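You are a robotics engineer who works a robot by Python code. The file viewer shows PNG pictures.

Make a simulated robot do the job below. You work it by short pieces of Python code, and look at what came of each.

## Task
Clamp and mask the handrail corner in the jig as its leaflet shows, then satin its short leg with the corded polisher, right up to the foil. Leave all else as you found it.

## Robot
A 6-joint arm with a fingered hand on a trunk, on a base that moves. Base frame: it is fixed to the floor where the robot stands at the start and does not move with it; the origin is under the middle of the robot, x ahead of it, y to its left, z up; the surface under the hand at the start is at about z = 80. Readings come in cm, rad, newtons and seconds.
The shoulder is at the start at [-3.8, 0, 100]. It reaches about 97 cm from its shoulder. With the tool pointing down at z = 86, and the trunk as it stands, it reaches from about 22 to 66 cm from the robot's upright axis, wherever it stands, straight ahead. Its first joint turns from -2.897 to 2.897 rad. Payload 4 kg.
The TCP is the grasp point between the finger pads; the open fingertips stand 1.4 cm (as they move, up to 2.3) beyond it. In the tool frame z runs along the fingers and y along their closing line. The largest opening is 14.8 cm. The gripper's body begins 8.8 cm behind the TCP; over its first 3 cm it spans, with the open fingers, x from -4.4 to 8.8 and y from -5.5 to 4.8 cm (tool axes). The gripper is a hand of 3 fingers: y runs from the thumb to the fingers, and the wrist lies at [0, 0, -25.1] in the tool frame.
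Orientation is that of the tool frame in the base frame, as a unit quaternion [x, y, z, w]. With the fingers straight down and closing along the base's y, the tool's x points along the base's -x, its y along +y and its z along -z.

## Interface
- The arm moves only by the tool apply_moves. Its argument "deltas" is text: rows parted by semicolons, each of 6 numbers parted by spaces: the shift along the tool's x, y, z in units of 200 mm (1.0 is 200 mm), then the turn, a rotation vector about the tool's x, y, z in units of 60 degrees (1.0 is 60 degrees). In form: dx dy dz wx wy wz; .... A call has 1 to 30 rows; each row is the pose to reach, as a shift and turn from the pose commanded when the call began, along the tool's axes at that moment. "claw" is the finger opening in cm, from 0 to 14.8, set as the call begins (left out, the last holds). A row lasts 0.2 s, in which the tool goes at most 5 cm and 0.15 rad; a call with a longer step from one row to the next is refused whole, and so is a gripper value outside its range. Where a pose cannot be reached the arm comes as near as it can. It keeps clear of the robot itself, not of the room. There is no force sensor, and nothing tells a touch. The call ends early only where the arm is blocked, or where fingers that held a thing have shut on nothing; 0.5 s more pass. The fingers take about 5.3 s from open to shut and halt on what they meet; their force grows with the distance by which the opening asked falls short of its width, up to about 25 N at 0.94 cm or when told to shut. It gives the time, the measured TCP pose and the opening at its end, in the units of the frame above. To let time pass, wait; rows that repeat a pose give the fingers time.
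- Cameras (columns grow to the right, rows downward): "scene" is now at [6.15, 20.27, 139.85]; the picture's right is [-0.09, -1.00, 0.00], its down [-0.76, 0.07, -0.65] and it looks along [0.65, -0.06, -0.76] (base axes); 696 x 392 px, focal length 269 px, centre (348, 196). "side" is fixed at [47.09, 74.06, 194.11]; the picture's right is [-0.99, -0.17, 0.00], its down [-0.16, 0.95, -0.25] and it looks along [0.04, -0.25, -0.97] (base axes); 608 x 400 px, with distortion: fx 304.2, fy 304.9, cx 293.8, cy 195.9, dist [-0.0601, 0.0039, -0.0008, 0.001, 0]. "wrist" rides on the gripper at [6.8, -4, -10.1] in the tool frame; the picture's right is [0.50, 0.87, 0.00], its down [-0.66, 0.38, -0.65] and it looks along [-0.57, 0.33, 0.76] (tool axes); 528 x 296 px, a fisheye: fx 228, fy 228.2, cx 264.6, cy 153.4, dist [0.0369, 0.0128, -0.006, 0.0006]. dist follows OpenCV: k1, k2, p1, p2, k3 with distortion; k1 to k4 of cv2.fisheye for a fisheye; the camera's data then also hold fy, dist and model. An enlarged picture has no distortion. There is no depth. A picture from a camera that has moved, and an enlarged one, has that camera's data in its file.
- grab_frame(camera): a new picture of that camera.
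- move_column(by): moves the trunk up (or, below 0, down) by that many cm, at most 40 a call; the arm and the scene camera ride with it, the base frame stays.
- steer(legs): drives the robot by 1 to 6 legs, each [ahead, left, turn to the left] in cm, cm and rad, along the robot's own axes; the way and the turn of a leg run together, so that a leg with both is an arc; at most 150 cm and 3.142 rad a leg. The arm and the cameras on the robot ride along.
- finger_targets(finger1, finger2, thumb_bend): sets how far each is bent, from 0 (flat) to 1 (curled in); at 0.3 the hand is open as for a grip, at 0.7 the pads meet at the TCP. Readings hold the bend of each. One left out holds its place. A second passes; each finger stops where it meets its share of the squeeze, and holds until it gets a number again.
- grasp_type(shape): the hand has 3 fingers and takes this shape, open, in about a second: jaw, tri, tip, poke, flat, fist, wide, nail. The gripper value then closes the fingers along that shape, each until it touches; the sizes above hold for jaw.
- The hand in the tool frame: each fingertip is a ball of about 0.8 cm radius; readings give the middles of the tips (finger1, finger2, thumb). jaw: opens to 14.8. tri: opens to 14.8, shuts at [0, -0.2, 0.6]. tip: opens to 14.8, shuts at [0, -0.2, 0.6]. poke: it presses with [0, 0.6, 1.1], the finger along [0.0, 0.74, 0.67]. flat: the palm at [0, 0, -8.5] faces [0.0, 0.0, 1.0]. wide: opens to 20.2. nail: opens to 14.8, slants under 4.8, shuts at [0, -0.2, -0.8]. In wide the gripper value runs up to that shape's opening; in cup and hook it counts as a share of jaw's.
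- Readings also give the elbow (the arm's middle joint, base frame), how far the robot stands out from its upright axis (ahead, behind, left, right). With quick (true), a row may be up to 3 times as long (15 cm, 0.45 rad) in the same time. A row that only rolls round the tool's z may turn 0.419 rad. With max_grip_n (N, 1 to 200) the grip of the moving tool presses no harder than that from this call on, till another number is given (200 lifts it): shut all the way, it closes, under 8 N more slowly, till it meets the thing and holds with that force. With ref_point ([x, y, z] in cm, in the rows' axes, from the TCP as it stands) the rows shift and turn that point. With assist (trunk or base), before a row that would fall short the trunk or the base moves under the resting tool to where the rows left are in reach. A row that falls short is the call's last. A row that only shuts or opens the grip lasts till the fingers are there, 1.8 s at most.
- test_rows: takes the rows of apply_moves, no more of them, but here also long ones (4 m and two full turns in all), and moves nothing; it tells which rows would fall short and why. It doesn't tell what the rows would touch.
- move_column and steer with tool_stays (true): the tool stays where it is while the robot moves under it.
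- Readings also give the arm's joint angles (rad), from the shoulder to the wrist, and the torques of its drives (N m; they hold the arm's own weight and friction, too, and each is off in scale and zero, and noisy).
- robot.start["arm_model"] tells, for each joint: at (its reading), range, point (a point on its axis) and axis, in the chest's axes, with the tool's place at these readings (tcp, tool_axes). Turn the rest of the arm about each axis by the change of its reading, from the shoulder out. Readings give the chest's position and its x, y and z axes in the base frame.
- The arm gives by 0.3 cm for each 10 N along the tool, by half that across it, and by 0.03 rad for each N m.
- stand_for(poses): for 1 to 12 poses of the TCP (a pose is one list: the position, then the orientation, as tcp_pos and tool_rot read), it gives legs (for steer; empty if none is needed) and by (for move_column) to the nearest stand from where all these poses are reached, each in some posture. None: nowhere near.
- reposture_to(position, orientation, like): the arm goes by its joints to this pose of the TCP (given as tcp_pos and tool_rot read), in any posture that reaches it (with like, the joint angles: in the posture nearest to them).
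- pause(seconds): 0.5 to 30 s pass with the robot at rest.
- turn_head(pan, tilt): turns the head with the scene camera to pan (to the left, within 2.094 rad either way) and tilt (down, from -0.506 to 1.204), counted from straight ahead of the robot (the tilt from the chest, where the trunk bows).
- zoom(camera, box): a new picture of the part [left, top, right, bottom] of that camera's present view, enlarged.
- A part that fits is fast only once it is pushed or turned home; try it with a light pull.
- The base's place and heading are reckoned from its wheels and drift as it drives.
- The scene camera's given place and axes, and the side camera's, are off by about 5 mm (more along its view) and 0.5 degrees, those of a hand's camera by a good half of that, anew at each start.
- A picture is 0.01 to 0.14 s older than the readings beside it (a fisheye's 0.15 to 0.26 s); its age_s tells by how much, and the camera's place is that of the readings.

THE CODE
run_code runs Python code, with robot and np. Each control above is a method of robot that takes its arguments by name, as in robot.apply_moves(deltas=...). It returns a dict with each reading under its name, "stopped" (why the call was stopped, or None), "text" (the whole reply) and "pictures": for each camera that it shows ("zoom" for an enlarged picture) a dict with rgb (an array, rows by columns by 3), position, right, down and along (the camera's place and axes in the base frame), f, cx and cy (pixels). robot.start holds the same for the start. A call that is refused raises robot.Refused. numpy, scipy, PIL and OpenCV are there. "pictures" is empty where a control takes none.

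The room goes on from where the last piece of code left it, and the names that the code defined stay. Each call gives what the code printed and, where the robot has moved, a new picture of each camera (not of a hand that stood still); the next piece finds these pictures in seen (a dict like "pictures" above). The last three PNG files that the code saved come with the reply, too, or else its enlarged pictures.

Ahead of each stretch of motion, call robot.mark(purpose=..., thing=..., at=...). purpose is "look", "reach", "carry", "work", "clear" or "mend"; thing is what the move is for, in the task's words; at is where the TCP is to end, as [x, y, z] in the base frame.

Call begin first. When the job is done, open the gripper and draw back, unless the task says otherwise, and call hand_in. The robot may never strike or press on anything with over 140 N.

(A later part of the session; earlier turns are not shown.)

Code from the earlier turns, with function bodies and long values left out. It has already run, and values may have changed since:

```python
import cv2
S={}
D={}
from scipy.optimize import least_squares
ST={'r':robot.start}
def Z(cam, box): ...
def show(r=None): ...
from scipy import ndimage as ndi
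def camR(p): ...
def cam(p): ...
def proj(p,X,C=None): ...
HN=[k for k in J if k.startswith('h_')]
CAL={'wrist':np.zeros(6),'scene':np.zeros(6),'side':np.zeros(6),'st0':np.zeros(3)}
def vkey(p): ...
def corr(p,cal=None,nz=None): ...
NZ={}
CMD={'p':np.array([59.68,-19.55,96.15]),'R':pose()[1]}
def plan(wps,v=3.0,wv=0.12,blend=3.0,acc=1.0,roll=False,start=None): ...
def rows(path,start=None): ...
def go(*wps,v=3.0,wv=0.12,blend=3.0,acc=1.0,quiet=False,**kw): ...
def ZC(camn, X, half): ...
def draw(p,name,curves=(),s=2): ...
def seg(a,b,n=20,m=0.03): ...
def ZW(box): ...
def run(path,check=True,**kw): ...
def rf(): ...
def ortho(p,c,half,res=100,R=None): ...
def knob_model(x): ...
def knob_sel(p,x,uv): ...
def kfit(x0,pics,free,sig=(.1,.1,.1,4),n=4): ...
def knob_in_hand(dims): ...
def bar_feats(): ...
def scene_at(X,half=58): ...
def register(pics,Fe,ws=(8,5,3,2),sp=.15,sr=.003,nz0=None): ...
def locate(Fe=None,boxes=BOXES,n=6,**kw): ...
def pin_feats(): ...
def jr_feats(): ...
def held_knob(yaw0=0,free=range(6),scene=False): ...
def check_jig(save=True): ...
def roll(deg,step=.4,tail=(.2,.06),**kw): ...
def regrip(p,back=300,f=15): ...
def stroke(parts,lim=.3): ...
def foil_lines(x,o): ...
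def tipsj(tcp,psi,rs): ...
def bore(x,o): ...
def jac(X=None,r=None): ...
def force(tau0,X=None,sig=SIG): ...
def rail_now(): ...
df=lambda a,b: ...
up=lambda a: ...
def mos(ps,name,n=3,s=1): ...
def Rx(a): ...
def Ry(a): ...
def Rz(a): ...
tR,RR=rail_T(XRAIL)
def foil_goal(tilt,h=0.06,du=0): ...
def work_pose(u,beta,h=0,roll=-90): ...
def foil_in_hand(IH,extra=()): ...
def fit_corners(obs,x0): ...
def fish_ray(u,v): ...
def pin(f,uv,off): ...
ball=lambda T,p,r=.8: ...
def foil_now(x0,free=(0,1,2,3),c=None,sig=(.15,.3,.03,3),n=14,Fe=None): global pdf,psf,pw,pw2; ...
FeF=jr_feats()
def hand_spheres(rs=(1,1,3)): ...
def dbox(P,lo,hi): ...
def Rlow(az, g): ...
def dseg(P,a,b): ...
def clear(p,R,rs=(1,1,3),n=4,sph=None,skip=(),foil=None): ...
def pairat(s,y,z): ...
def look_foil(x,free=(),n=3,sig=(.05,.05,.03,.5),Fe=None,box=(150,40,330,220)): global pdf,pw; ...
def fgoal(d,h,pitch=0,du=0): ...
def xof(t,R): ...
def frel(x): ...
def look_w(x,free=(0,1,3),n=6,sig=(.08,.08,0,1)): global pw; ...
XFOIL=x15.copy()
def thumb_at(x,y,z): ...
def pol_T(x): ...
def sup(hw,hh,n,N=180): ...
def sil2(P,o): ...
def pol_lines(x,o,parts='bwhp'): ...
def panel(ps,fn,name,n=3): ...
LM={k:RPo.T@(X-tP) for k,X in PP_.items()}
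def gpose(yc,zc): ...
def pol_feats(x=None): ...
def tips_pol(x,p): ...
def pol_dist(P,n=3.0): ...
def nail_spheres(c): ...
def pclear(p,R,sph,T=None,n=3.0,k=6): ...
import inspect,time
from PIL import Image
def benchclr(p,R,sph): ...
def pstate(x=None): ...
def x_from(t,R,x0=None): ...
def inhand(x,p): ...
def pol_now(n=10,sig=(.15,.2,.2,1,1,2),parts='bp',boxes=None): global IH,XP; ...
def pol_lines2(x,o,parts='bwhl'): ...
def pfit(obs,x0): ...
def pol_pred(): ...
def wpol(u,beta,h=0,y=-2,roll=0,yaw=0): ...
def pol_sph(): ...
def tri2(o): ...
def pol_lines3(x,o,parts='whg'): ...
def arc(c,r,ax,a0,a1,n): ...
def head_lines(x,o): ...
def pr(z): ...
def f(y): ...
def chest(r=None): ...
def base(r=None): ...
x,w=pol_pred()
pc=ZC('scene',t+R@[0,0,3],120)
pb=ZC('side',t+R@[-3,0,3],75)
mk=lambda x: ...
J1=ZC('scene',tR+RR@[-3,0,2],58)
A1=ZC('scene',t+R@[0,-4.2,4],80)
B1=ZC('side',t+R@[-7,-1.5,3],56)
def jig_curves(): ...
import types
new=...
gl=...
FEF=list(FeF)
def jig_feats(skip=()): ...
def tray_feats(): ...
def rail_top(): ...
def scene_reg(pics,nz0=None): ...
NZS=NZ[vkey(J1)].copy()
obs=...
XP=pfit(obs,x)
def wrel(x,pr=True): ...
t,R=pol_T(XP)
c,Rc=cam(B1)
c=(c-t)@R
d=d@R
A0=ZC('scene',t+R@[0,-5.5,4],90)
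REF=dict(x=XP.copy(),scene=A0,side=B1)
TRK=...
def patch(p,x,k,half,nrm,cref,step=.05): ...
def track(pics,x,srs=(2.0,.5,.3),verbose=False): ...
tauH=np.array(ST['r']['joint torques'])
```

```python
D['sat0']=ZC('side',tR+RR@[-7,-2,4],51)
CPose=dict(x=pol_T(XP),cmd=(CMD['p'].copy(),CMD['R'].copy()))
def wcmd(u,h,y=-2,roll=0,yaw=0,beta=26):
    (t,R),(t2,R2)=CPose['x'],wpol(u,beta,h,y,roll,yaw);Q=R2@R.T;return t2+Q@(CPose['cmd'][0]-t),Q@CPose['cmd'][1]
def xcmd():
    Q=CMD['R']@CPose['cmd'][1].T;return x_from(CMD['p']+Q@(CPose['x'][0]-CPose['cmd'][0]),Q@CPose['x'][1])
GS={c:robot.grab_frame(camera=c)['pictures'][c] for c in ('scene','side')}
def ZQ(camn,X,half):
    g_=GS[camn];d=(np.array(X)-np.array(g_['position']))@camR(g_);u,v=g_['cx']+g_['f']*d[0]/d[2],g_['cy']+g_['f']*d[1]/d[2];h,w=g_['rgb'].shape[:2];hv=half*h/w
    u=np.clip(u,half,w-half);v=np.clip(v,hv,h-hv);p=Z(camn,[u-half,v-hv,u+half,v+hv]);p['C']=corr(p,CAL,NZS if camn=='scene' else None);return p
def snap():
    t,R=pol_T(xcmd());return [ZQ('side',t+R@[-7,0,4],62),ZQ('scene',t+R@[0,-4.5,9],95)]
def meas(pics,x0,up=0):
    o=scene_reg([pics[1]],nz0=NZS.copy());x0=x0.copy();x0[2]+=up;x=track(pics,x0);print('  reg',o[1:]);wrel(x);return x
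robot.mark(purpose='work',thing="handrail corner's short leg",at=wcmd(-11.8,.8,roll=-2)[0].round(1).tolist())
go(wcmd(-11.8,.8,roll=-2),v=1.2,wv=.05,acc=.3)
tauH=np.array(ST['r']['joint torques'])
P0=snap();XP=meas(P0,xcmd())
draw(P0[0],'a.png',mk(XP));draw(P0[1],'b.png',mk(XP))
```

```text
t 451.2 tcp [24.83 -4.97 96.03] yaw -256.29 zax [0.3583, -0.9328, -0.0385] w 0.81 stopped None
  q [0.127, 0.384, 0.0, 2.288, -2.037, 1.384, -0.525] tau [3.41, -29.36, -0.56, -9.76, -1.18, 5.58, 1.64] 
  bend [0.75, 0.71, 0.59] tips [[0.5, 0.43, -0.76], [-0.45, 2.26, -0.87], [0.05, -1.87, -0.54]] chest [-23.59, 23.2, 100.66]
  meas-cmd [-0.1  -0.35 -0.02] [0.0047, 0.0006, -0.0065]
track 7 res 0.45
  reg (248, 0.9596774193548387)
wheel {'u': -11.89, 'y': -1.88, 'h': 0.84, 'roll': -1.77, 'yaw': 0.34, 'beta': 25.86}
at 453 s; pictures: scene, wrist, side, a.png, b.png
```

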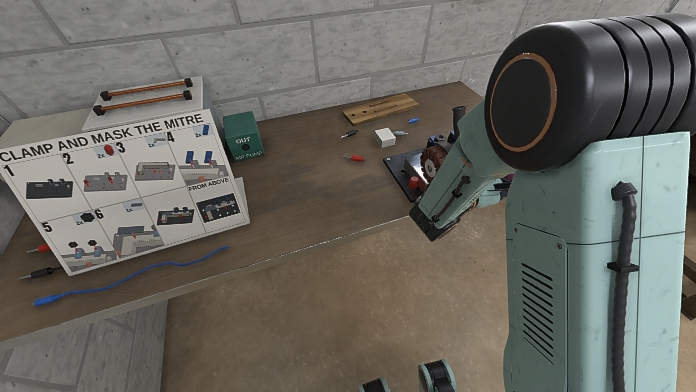

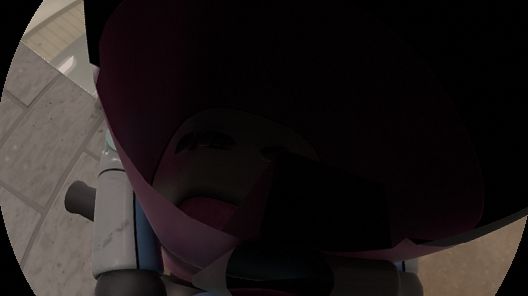

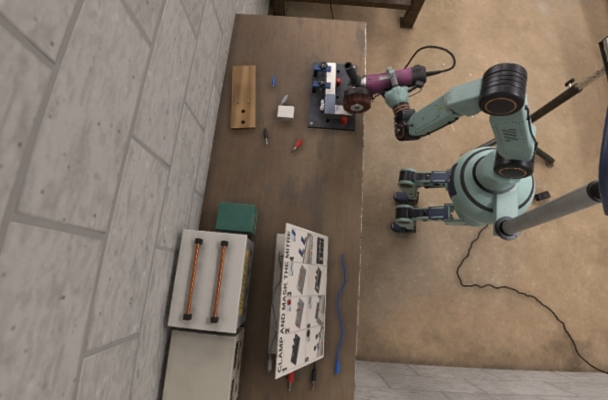

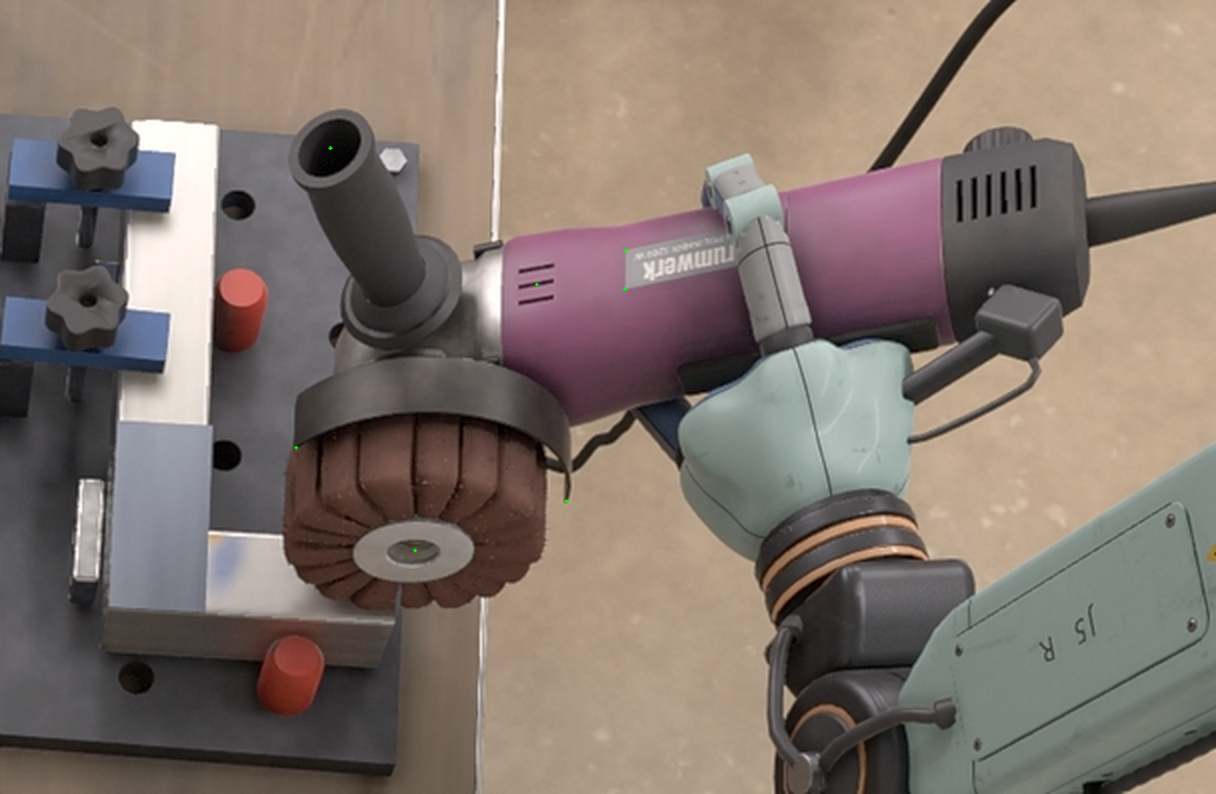

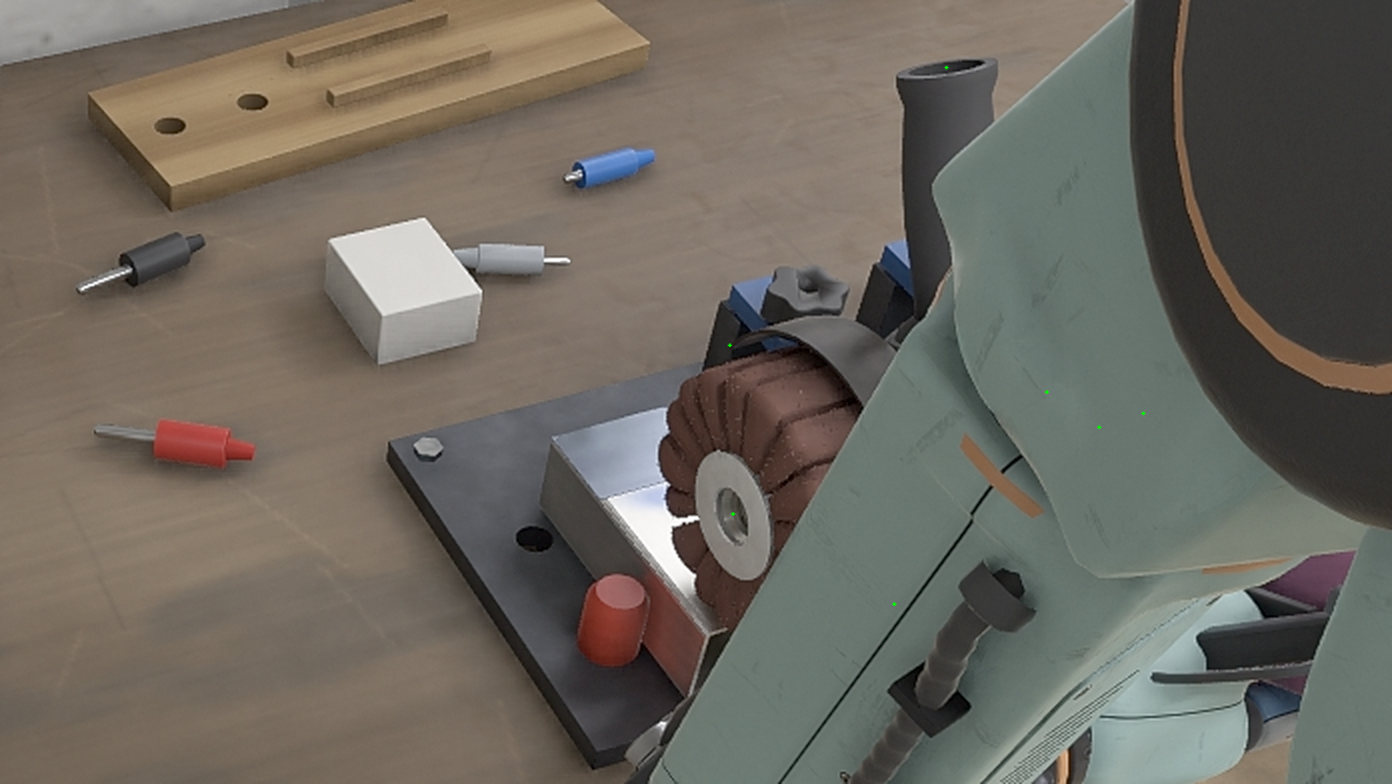

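```python
CPose=dict(x=pol_T(XP),cmd=(CMD['p'].copy(),CMD['R'].copy()))
def wforce(u): return force(tauH,tR+RR@[u,-2,4]).round(1)
kw=dict(roll=-2)
out=plan([wcmd(-11.8,-.1,**kw),wcmd(-10.8,-1.0,**kw),wcmd(-6.5,-1.0,**kw)],v=.4,acc=.2,blend=.6)
back=plan([wcmd(-12.2,-1.0,**kw),wcmd(-12.6,0,**kw),wcmd(-13,1,**kw)],v=.4,acc=.2,blend=.6,start=out[-1])
print(len(out),len(back),robot.test_rows(deltas=rows((out+back)[::2]))['text'][:40])
robot.mark(purpose='work',thing="handrail corner's short leg",at=back[-1][0].round(1).tolist())
r1=run(out,check=False);F1=wforce(-6);P1=snap();x1c=xcmd()
r2=run(back,check=False);F2=wforce(-13);P2=snap()
show(r1);print('F',F1);xa=meas(P1,x1c,up=1)
show(r2);print('F',F2);XP=meas(P2,xcmd())
draw(P1[0],'a.png',mk(xa));draw(P1[1],'b.png',mk(xa));draw(P2[0],'c.png',mk(XP))
```

```text
19 22 every row is in reach
fingertips at the 
t 459.0 tcp [30.11 -4.48 94.38] yaw -257.43 zax [0.3458, -0.9375, -0.0389] w 0.83 stopped None
  q [0.096, 0.494, 0.0, 2.1, -1.981, 1.368, -0.593] tau [3.19, -30.51, -0.43, -8.79, -1.18, 4.9, 0.8] 
  bend [0.76, 0.71, 0.6] tips [[0.48, 0.41, -1.02], [-0.68, 1.79, -0.7], [-0.02, -1.72, -0.6]] chest [-23.58, 23.21, 100.66]
F [-1.9  1.3 -3.2]
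track 7 res 1.3
  reg (261, 0.8850574712643678)
wheel {'u': -5.88, 'y': -1.57, 'h': 0.32, 'roll': 0.84, 'yaw': 0.36, 'beta': 21.45}
t 465.7 tcp [23.61 -5.28 96.34] yaw -254.25 zax [0.3522, -0.9355, -0.0269] w 0.78 stopped None
  q [0.134, 0.375, 0.0, 2.318, -2.042, 1.403, -0.517] tau [2.85, -28.98, -0.65, -9.7, -0.93, 5.44, 1.68] 
  bend [0.75, 0.71, 0.6] tips [[0.52, 0.5, -0.95], [-0.58, 1.9, -0.83], [-0.03, -1.64, -0.63]] chest [-23.59, 23.2, 100.66]
F [-0.2 -0.4 -0.5]
track 7 res 0.65
  reg (235, 0.9361702127659575)
wheel {'u': -12.71, 'y': -1.17, 'h': 1.66, 'roll': 0.33, 'yaw': 2.27, 'beta': 23.38}
at 467 s; pictures: scene, wrist, side, a.png, b.png, c.png
```

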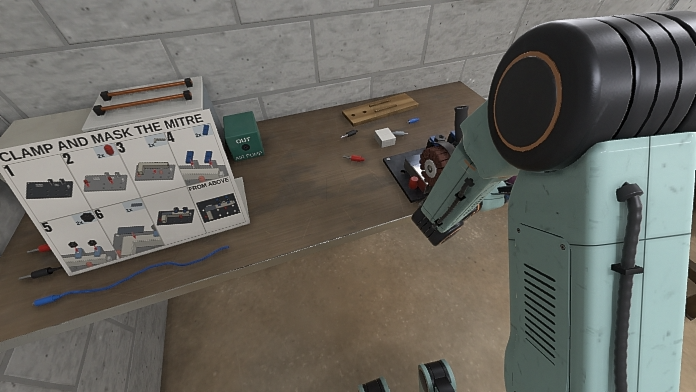

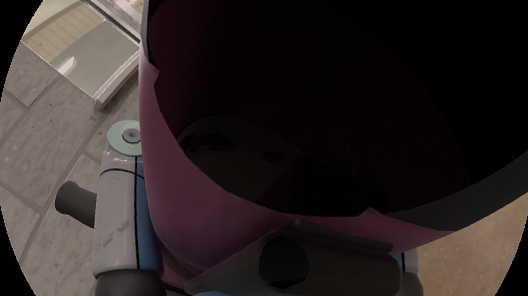

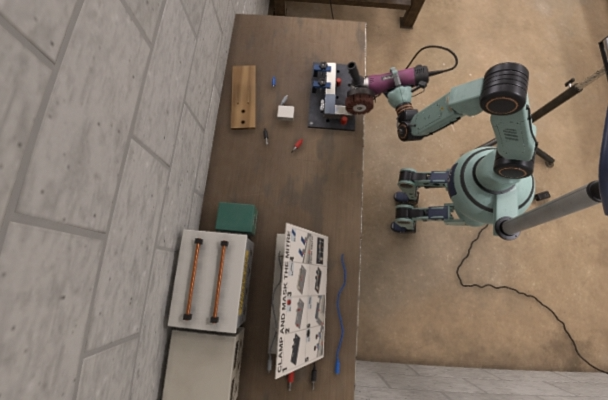

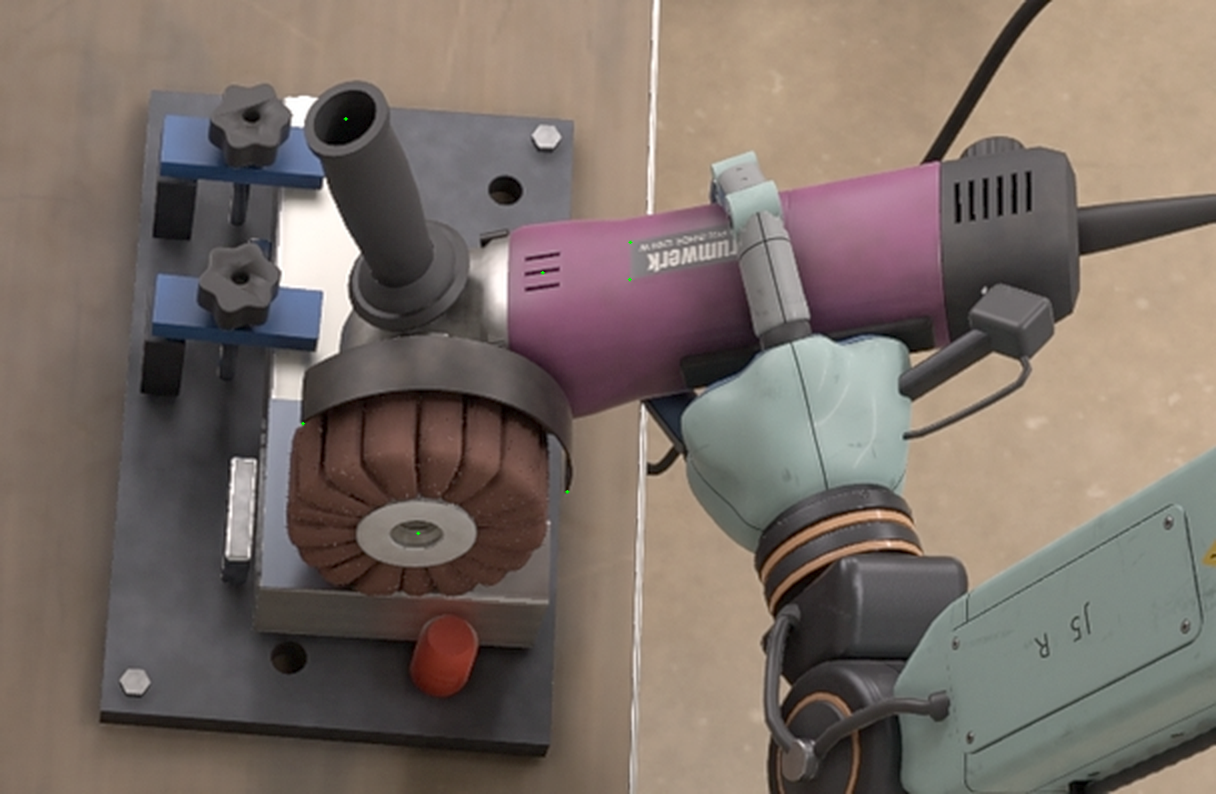

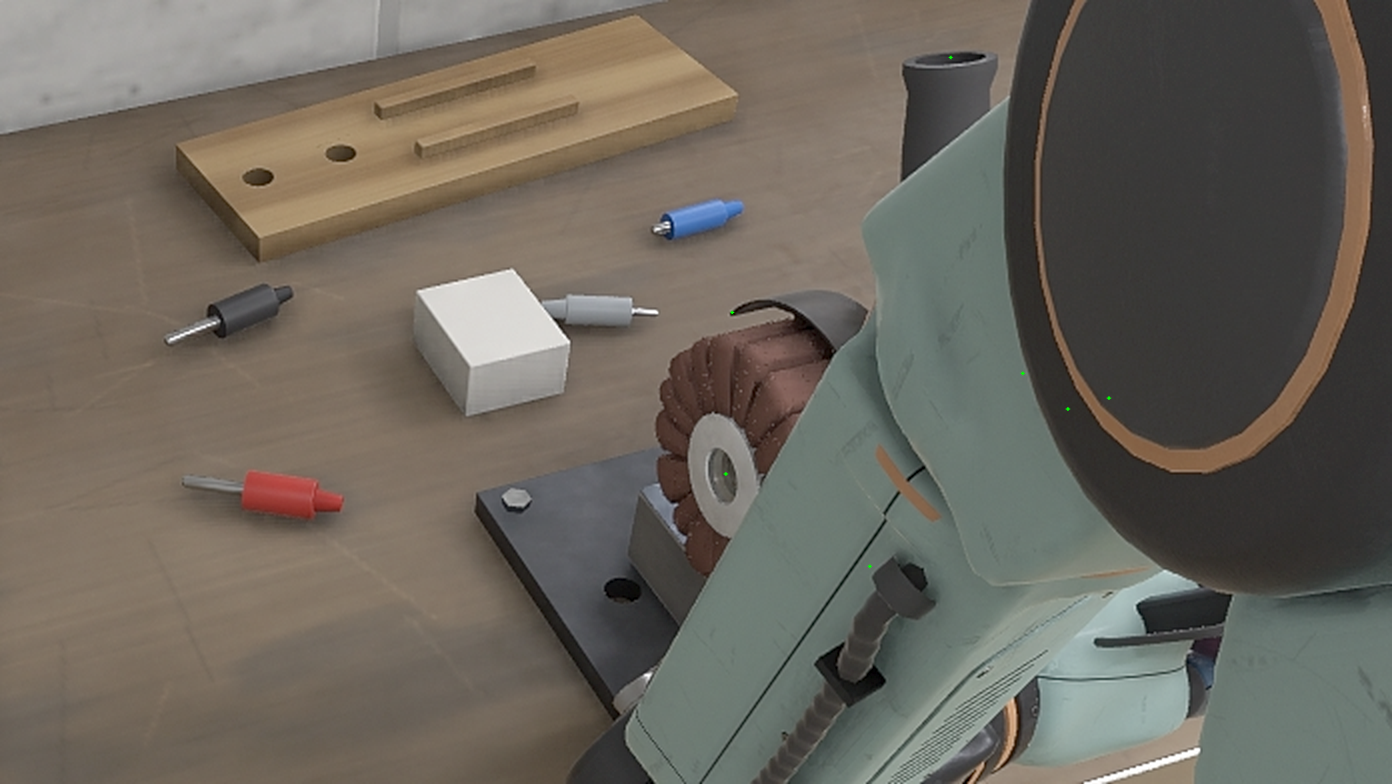

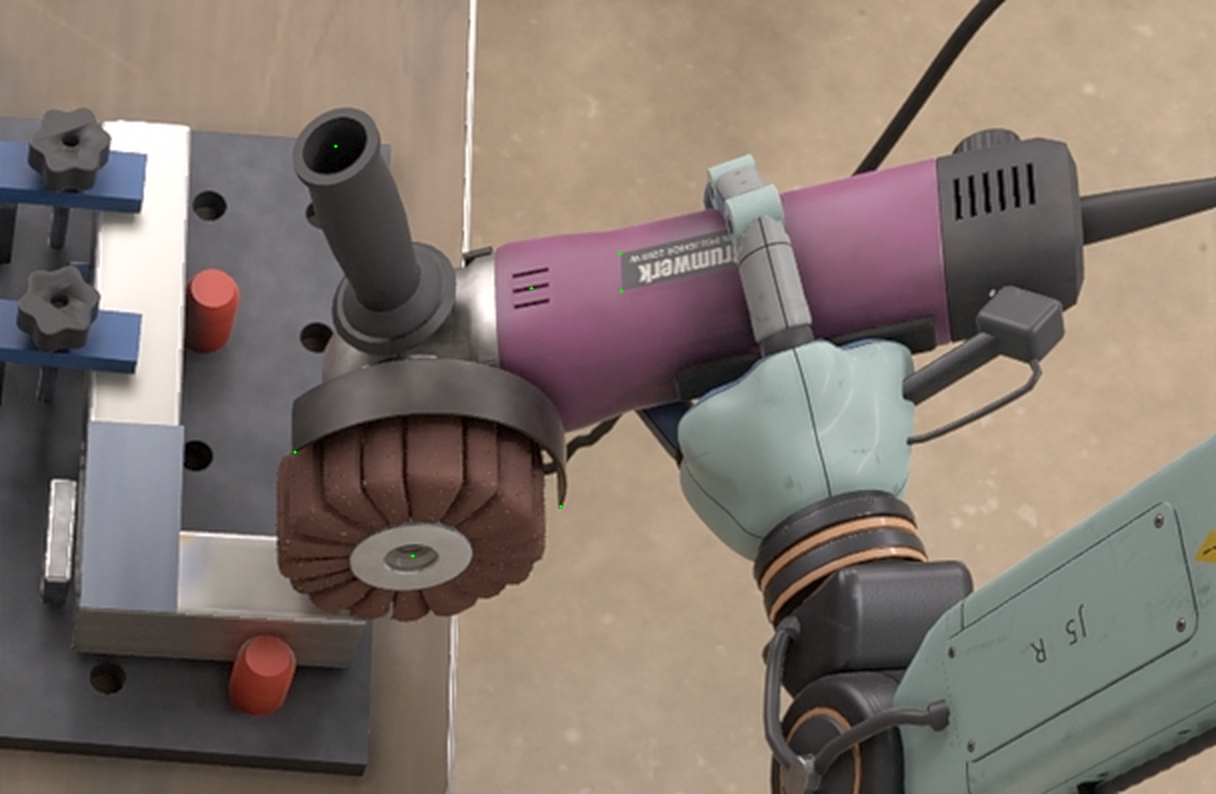

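```python
def topview(p,x0=-13,x1=1,y0=-6,y1=1,s=80,z=4.0):
    U,V=np.meshgrid(np.arange(x1,x0,-1/s),np.arange(y0,y1,1/s));X=tR+np.stack([U,V,np.full_like(U,z)],-1).reshape(-1,3)@RR.T
    uv=(proj(p,X)-.5).reshape(*U.shape,2).astype(np.float32);im=cv2.remap(p['rgb'],uv[...,0],uv[...,1],cv2.INTER_CUBIC)
    for k in range(int(np.ceil(x0)),int(x1)+1):
        c=int((x1-k)*s);cv2.line(im,(c,im.shape[0]-12),(c,im.shape[0]),(0,255,0),1);cv2.putText(im,str(k),(c+2,im.shape[0]-4),0,.45,(0,255,0),1,cv2.LINE_AA)
    for k in range(int(np.ceil(y0)),int(y1)+1):
        c=int((k-y0)*s);cv2.line(im,(0,c),(12,c),(0,255,0),1);cv2.putText(im,str(k),(14,c+4),0,.45,(0,255,0),1,cv2.LINE_AA)
    return im
D['sat1']=ZQ('side',tR+RR@[-7,-2,4],51);b=ZQ('side',tR+RR@[-7,-2,4],51);S['sat1']=ZQ('scene',tR+RR@[-5,-1,4],58);scene_reg([S['sat1']],NZS.copy())
Image.fromarray(np.vstack([topview(D['sat0']),topview(D['sat1'])])).save('a.png')
draw(S['sat1'],'b.png');Image.fromarray(np.hstack([D['sat1']['rgb'],b['rgb']])).save('c.png')
```

```text
at 470 s; pictures: a.png, b.png, c.png
```

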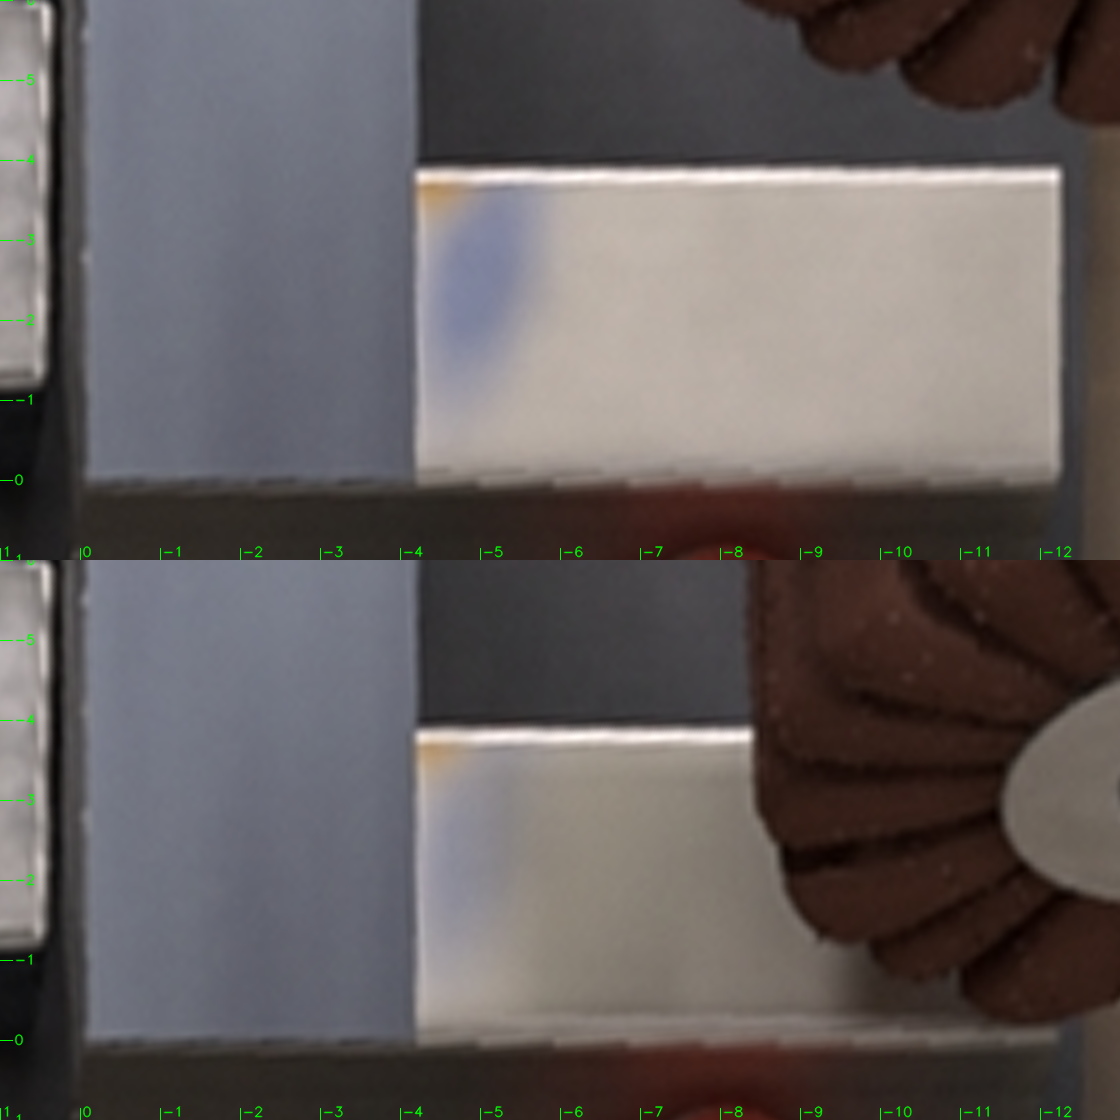

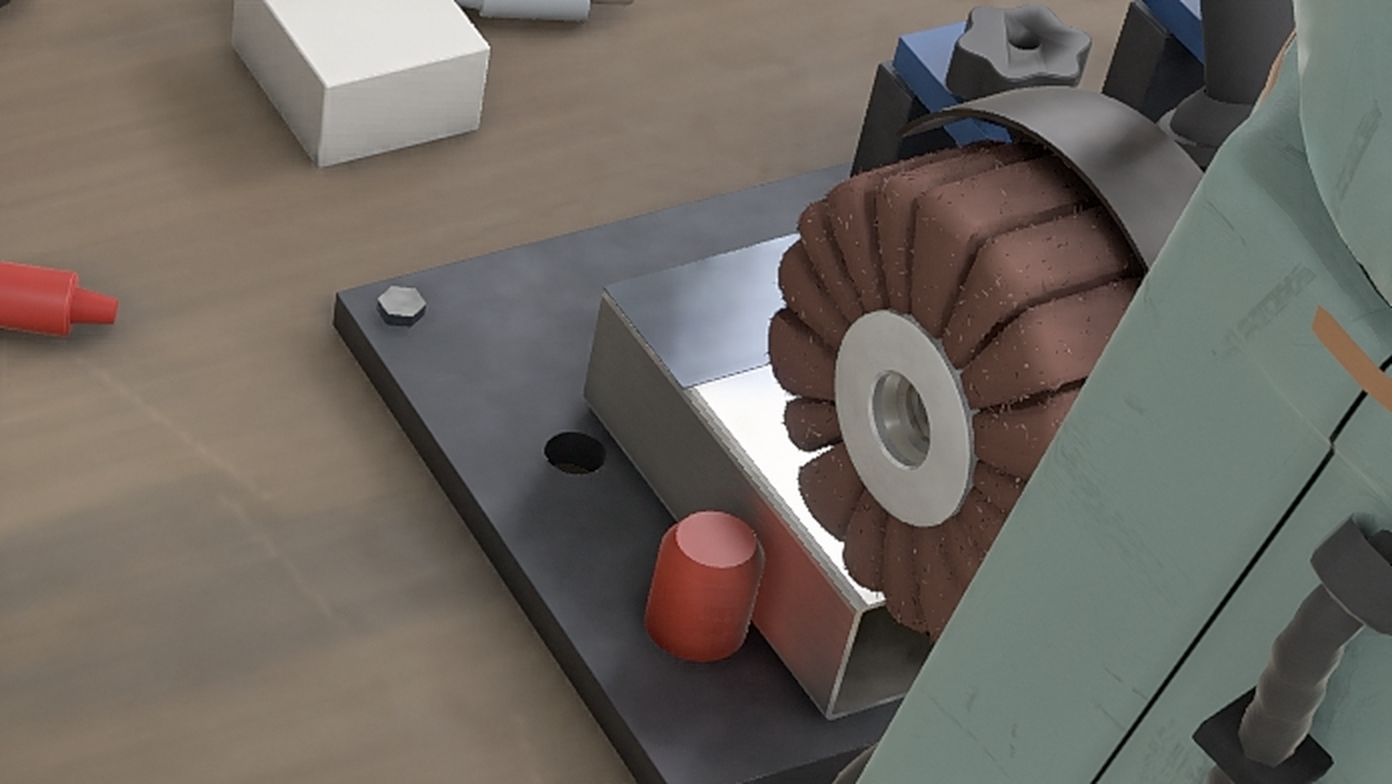

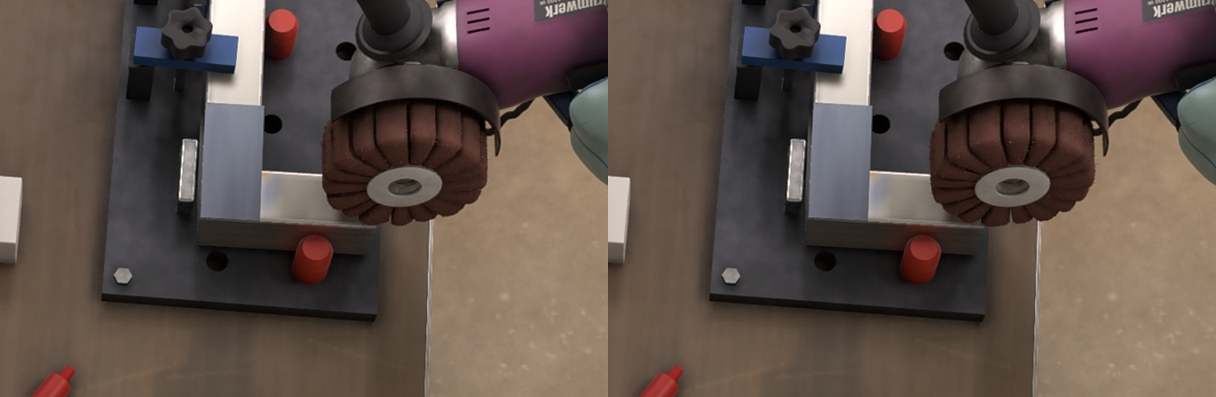

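```python
kw=dict(roll=-2.8,y=-2.6)
out=plan([wcmd(-12.5,-.3,**kw),wcmd(-12,-1.05,**kw),wcmd(-4.6,-1.05,**kw)],v=.4,acc=.2,blend=.6)
back=plan([wcmd(-12.4,-1.05,**kw),wcmd(-12.9,-.2,**kw),wcmd(-16,1.5,**kw)],v=.45,acc=.2,blend=.6,start=out[-1])
print(len(out),len(back),robot.test_rows(deltas=rows((out+back)[::2]))['text'][:40])
robot.mark(purpose='work',thing="handrail corner's short leg",at=back[-1][0].round(1).tolist())
r1=run(out,check=False);F1=wforce(-4);t,R=pol_T(xcmd());P1=[ZQ('side',t+R@[-7,0,4],62)];x1c=xcmd()
r2=run(back,check=False);F2=wforce(-16);P2=snap();D['sat2']=ZQ('side',tR+RR@[-7,-2,4],51)
def meas1(p,x0,h=.3):
    x0=x0.copy();x0[2]+=1.2;x0[4]-=4;x0[5]+=2.5;x=track([p],x0);o=cam(p)[0];t,R=pol_T(x);c=t+R@[0,0,6.68];d=(c-o)/(c-o)[2];x[:3]+=d*(h-wrel(x,False)['h']);wrel(x);return x
show(r1);print('F',F1);xa=meas1(P1[0],x1c)
show(r2);print('F',F2);XP=meas(P2,xcmd(),up=.6)
draw(P1[0],'a.png',mk(xa));draw(P2[1],'b.png');Image.fromarray(np.vstack([topview(D['sat1']),topview(D['sat2'])])).save('c.png')
```

```text
27 30 every row is in reach
fingertips at the 
t 478.1 tcp [31.97 -4.87 94.3 ] yaw -254.93 zax [0.3489, -0.9368, -0.028] w 0.78 stopped None
  q [0.101, 0.524, 0.0, 2.035, -1.984, 1.361, -0.635] tau [3.23, -30.64, -0.41, -9.55, -1.54, 4.5, 0.92] 
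  bend [0.75, 0.71, 0.6] tips [[0.4, 0.49, -1.04], [-0.68, 1.77, -0.75], [-0.03, -1.64, -0.63]] chest [-23.6, 23.22, 100.66]
F [ 1.9  1.8 -5. ]
track 5 res 0.05
wheel {'u': -4.19, 'y': -1.56, 'h': 0.3, 'roll': 1.95, 'yaw': 2.85, 'beta': 21.2}
t 485.4 tcp [20.75 -5.92 96.95] yaw -253.25 zax [0.3476, -0.9374, -0.0195] w 0.78 stopped None
  q [0.169, 0.333, 0.0, 2.403, -2.077, 1.419, -0.468] tau [3.45, -27.44, -0.35, -8.93, -0.7, 5.46, 1.77] 
  bend [0.75, 0.71, 0.6] tips [[0.43, 0.45, -1.03], [-0.62, 1.84, -0.81], [-0.03, -1.64, -0.63]] chest [-23.58, 23.2, 100.66]
F [-0.9 -0.9 -0.4]
track 7 res 0.68
  reg (203, 0.9113300492610837)
wheel {'u': -15.61, 'y': -1.24, 'h': 2.5, 'roll': 1.5, 'yaw': 3.58, 'beta': 22.49}
at 485 s; pictures: scene, wrist, side, a.png, b.png, c.png
```

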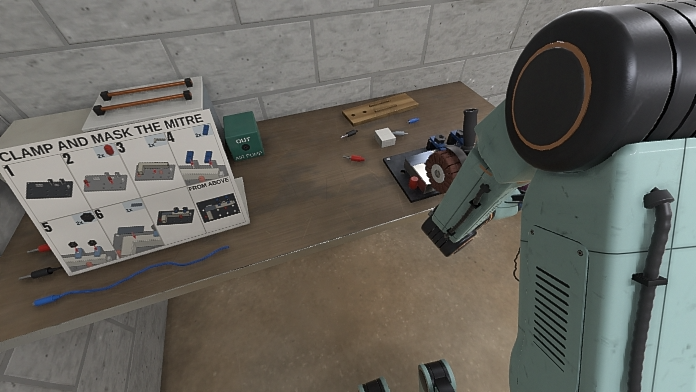

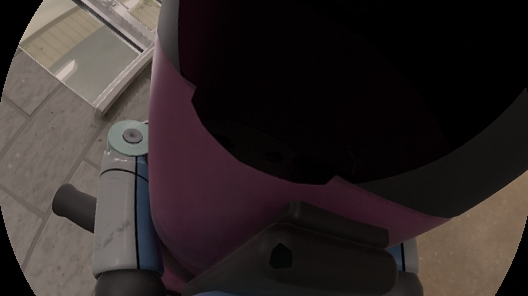

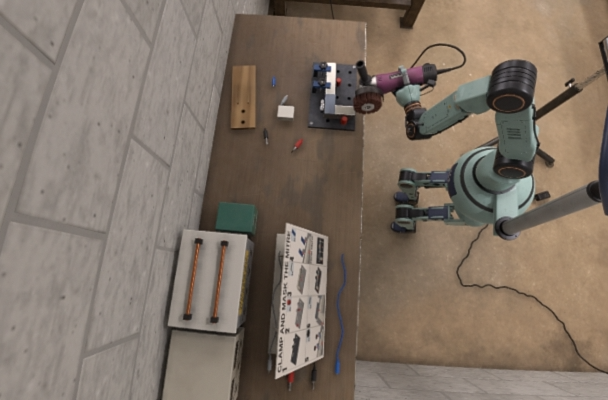

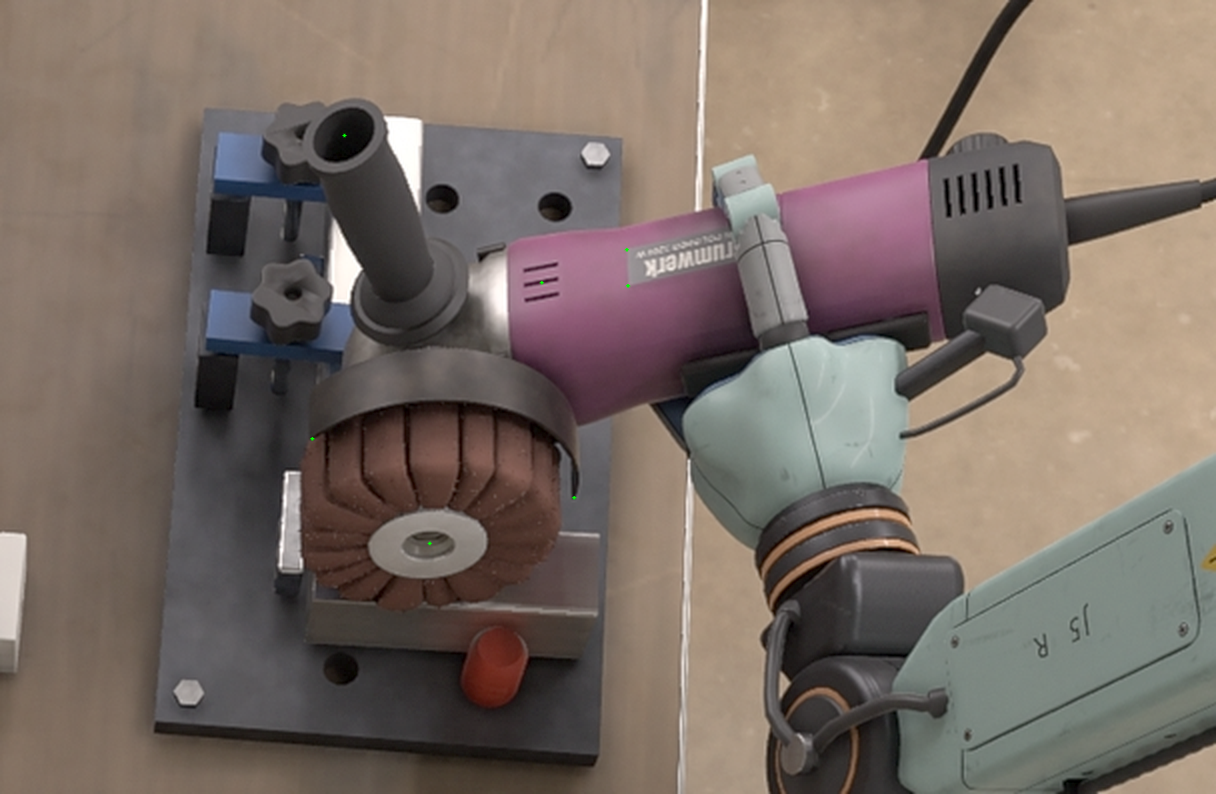

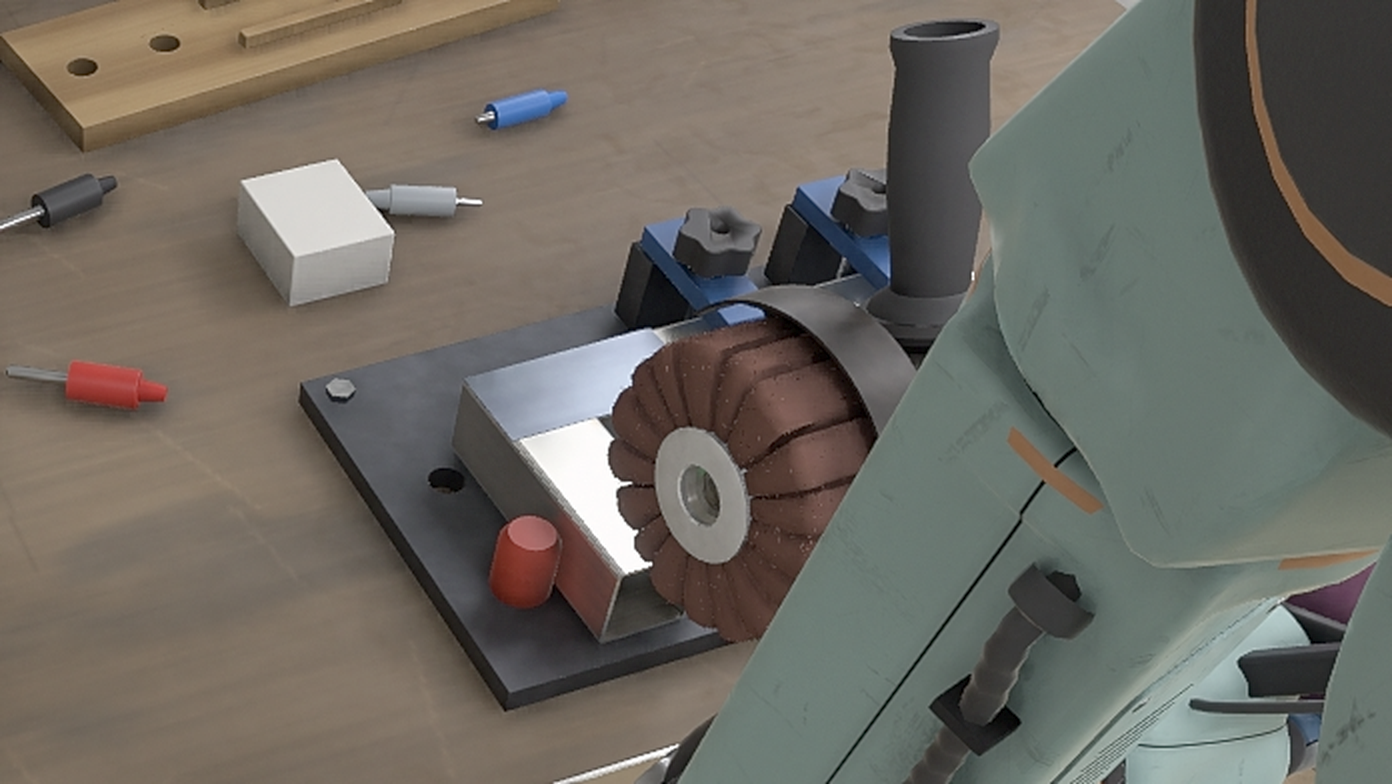

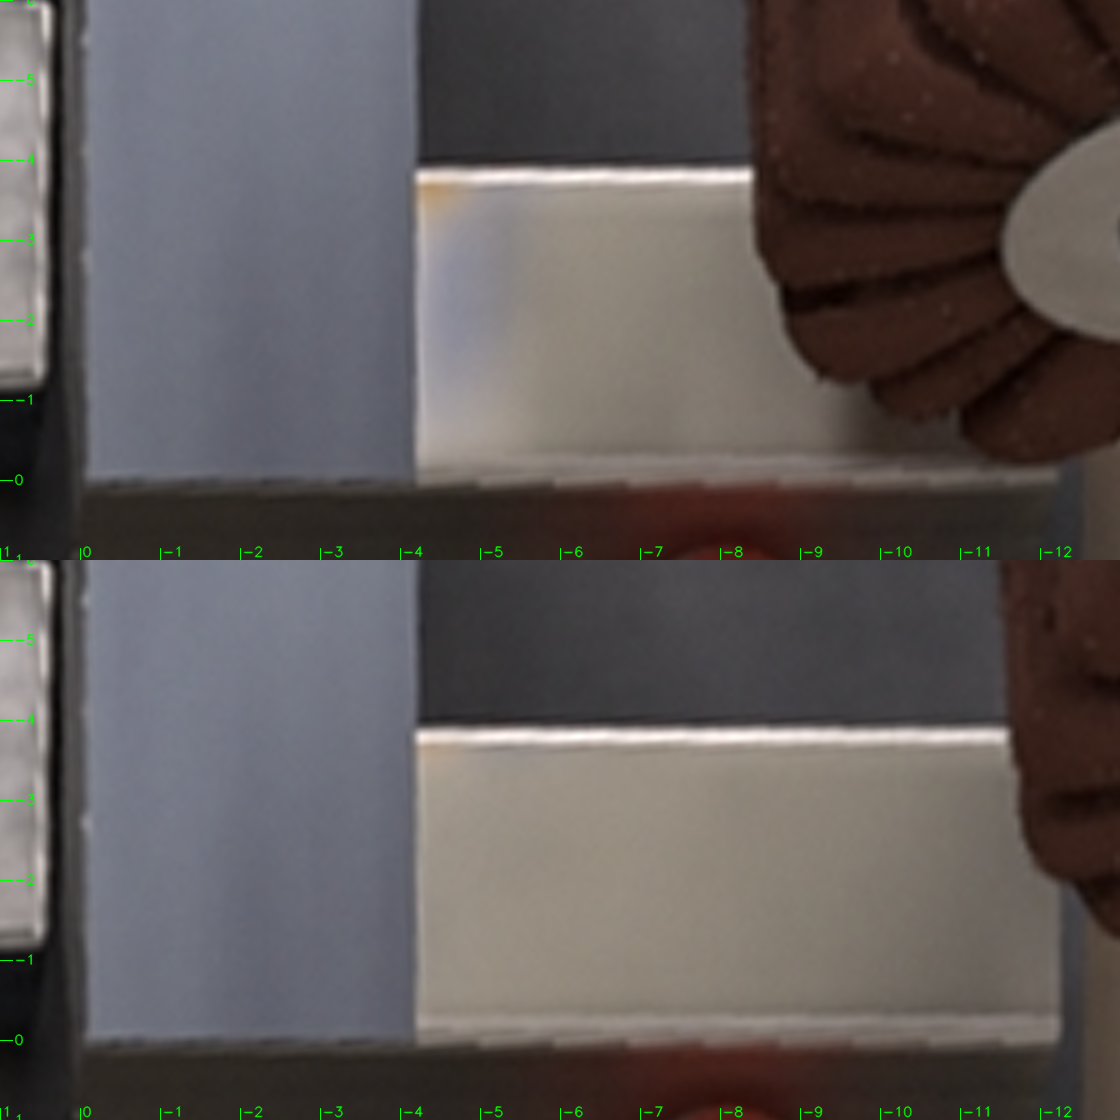

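```python
t,R=pol_T(XP)
ds=[ZQ('side',tR+RR@[-7,-2,4],51) for k in range(6)];print(np.abs(ds[0]['rgb'].astype(float)-ds[-1]['rgb']).mean())
def avg(ps): q=dict(ps[0]);q['rgb']=np.mean([p['rgb'].astype(np.float32) for p in ps],0);return q
da=avg(ds)
def stretch(p,lo=95,hi=200): q=dict(p);q['rgb']=np.clip((p['rgb'].astype(np.float32)-lo)*255/(hi-lo),0,255).astype(np.uint8);return q
Image.fromarray(np.vstack([topview(stretch(D['sat0'])),topview(stretch(da))])).save('a.png')
def prof(p,xs,ys):
    X=tR+np.array([[x,y,4.] for y in ys for x in xs])@RR.T;uv=proj(p,X)-.5
    return ndi.map_coordinates(p['rgb'].astype(float).mean(2),[uv[:,1],uv[:,0]],order=1).reshape(len(ys),len(xs)).round().astype(int)
xs=[-2,-4.4,-5,-6,-7,-8,-9,-10,-11,-12];ys=[-3.8,-3.7,-3.6,-3.5,-3.3,-3,-2,-1,-.6,-.4,-.3,-.2]
for p in (D['sat0'],D['sat1'],da): print(prof(p,xs,ys))
p=ZQ('side',t+R@[-15,0,4],26);draw(p,'b.png')
p=ZW([130,100,450,296]);draw(p,'c.png')
```

```text
0.8305216757258386
[[117 206 235 240 232 232 226 222 228 232]
 [117 157 179 193 195 193 191 198 193 183]
 [116 144 146 170 178 172 172 180 177 167]
 [116 152 148 175 180 176 176 181 175 169]
 [115 162 144 175 180 174 174 178 170 167]
 [114 163 143 175 181 174 174 176 168 167]
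 [107 154 138 173 178 172 173 171 166 165]
 [103 165 165 174 175 175 173 169 161 158]
 [100 172 171 173 170 170 171 165 155 157]
 [101 168 167 166 162 167 162 152 146 150]
 [101 164 161 158 156 158 156 144 144 147]
 [100 155 149 146 149 149 145 130 135 135]]
[[118 201 235 238 229 225  33  36  35  88]
 [118 163 183 183 174 176  31  35  33 103]
 [117 149 151 152 146 145  35  32  35 103]
 [116 156 150 151 146 141  27  28  29 102]
 [114 162 146 143 137 125  23  18  22 100]
 [113 163 143 139 136 123  33  36  34 102]
 [106 155 139 133 128 118  32  34  36  30]
 [102 162 154 130 120 119 106  24  29  33]
 [ 99 168 157 127 115 118 107  44  31  34]
 [100 161 148 119 107 112 100  45  45  33]
 [ 99 153 144 129 123 121 114  60  51  31]
 [100 138 130 124 126 121 116  73  66  48]]
[[120 211 238 242 230 228 220 213 221  36]
 [119 173 181 178 168 171 165 161 159  36]
 [119 159 149 143 139 141 136 132 128  35]
 [118 161 151 147 144 143 139 133 125  35]
 [117 156 150 146 143 136 132 126 115  33]
 [116 152 148 144 142 135 130 124 112  30]
 [109 145 142 140 139 132 126 117 106  97]
 [105 142 141 138 134 129 121 111 100 101]
 [103 142 140 135 129 126 118 107  96 102]
 [103 136 132 127 122 119 111  99  89  93]
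 [103 143 139 138 136 133 128 113 105 106]
 [102 148 141 138 138 136 132 117 117 117]]
at 485 s; pictures: a.png, b.png, c.png
```

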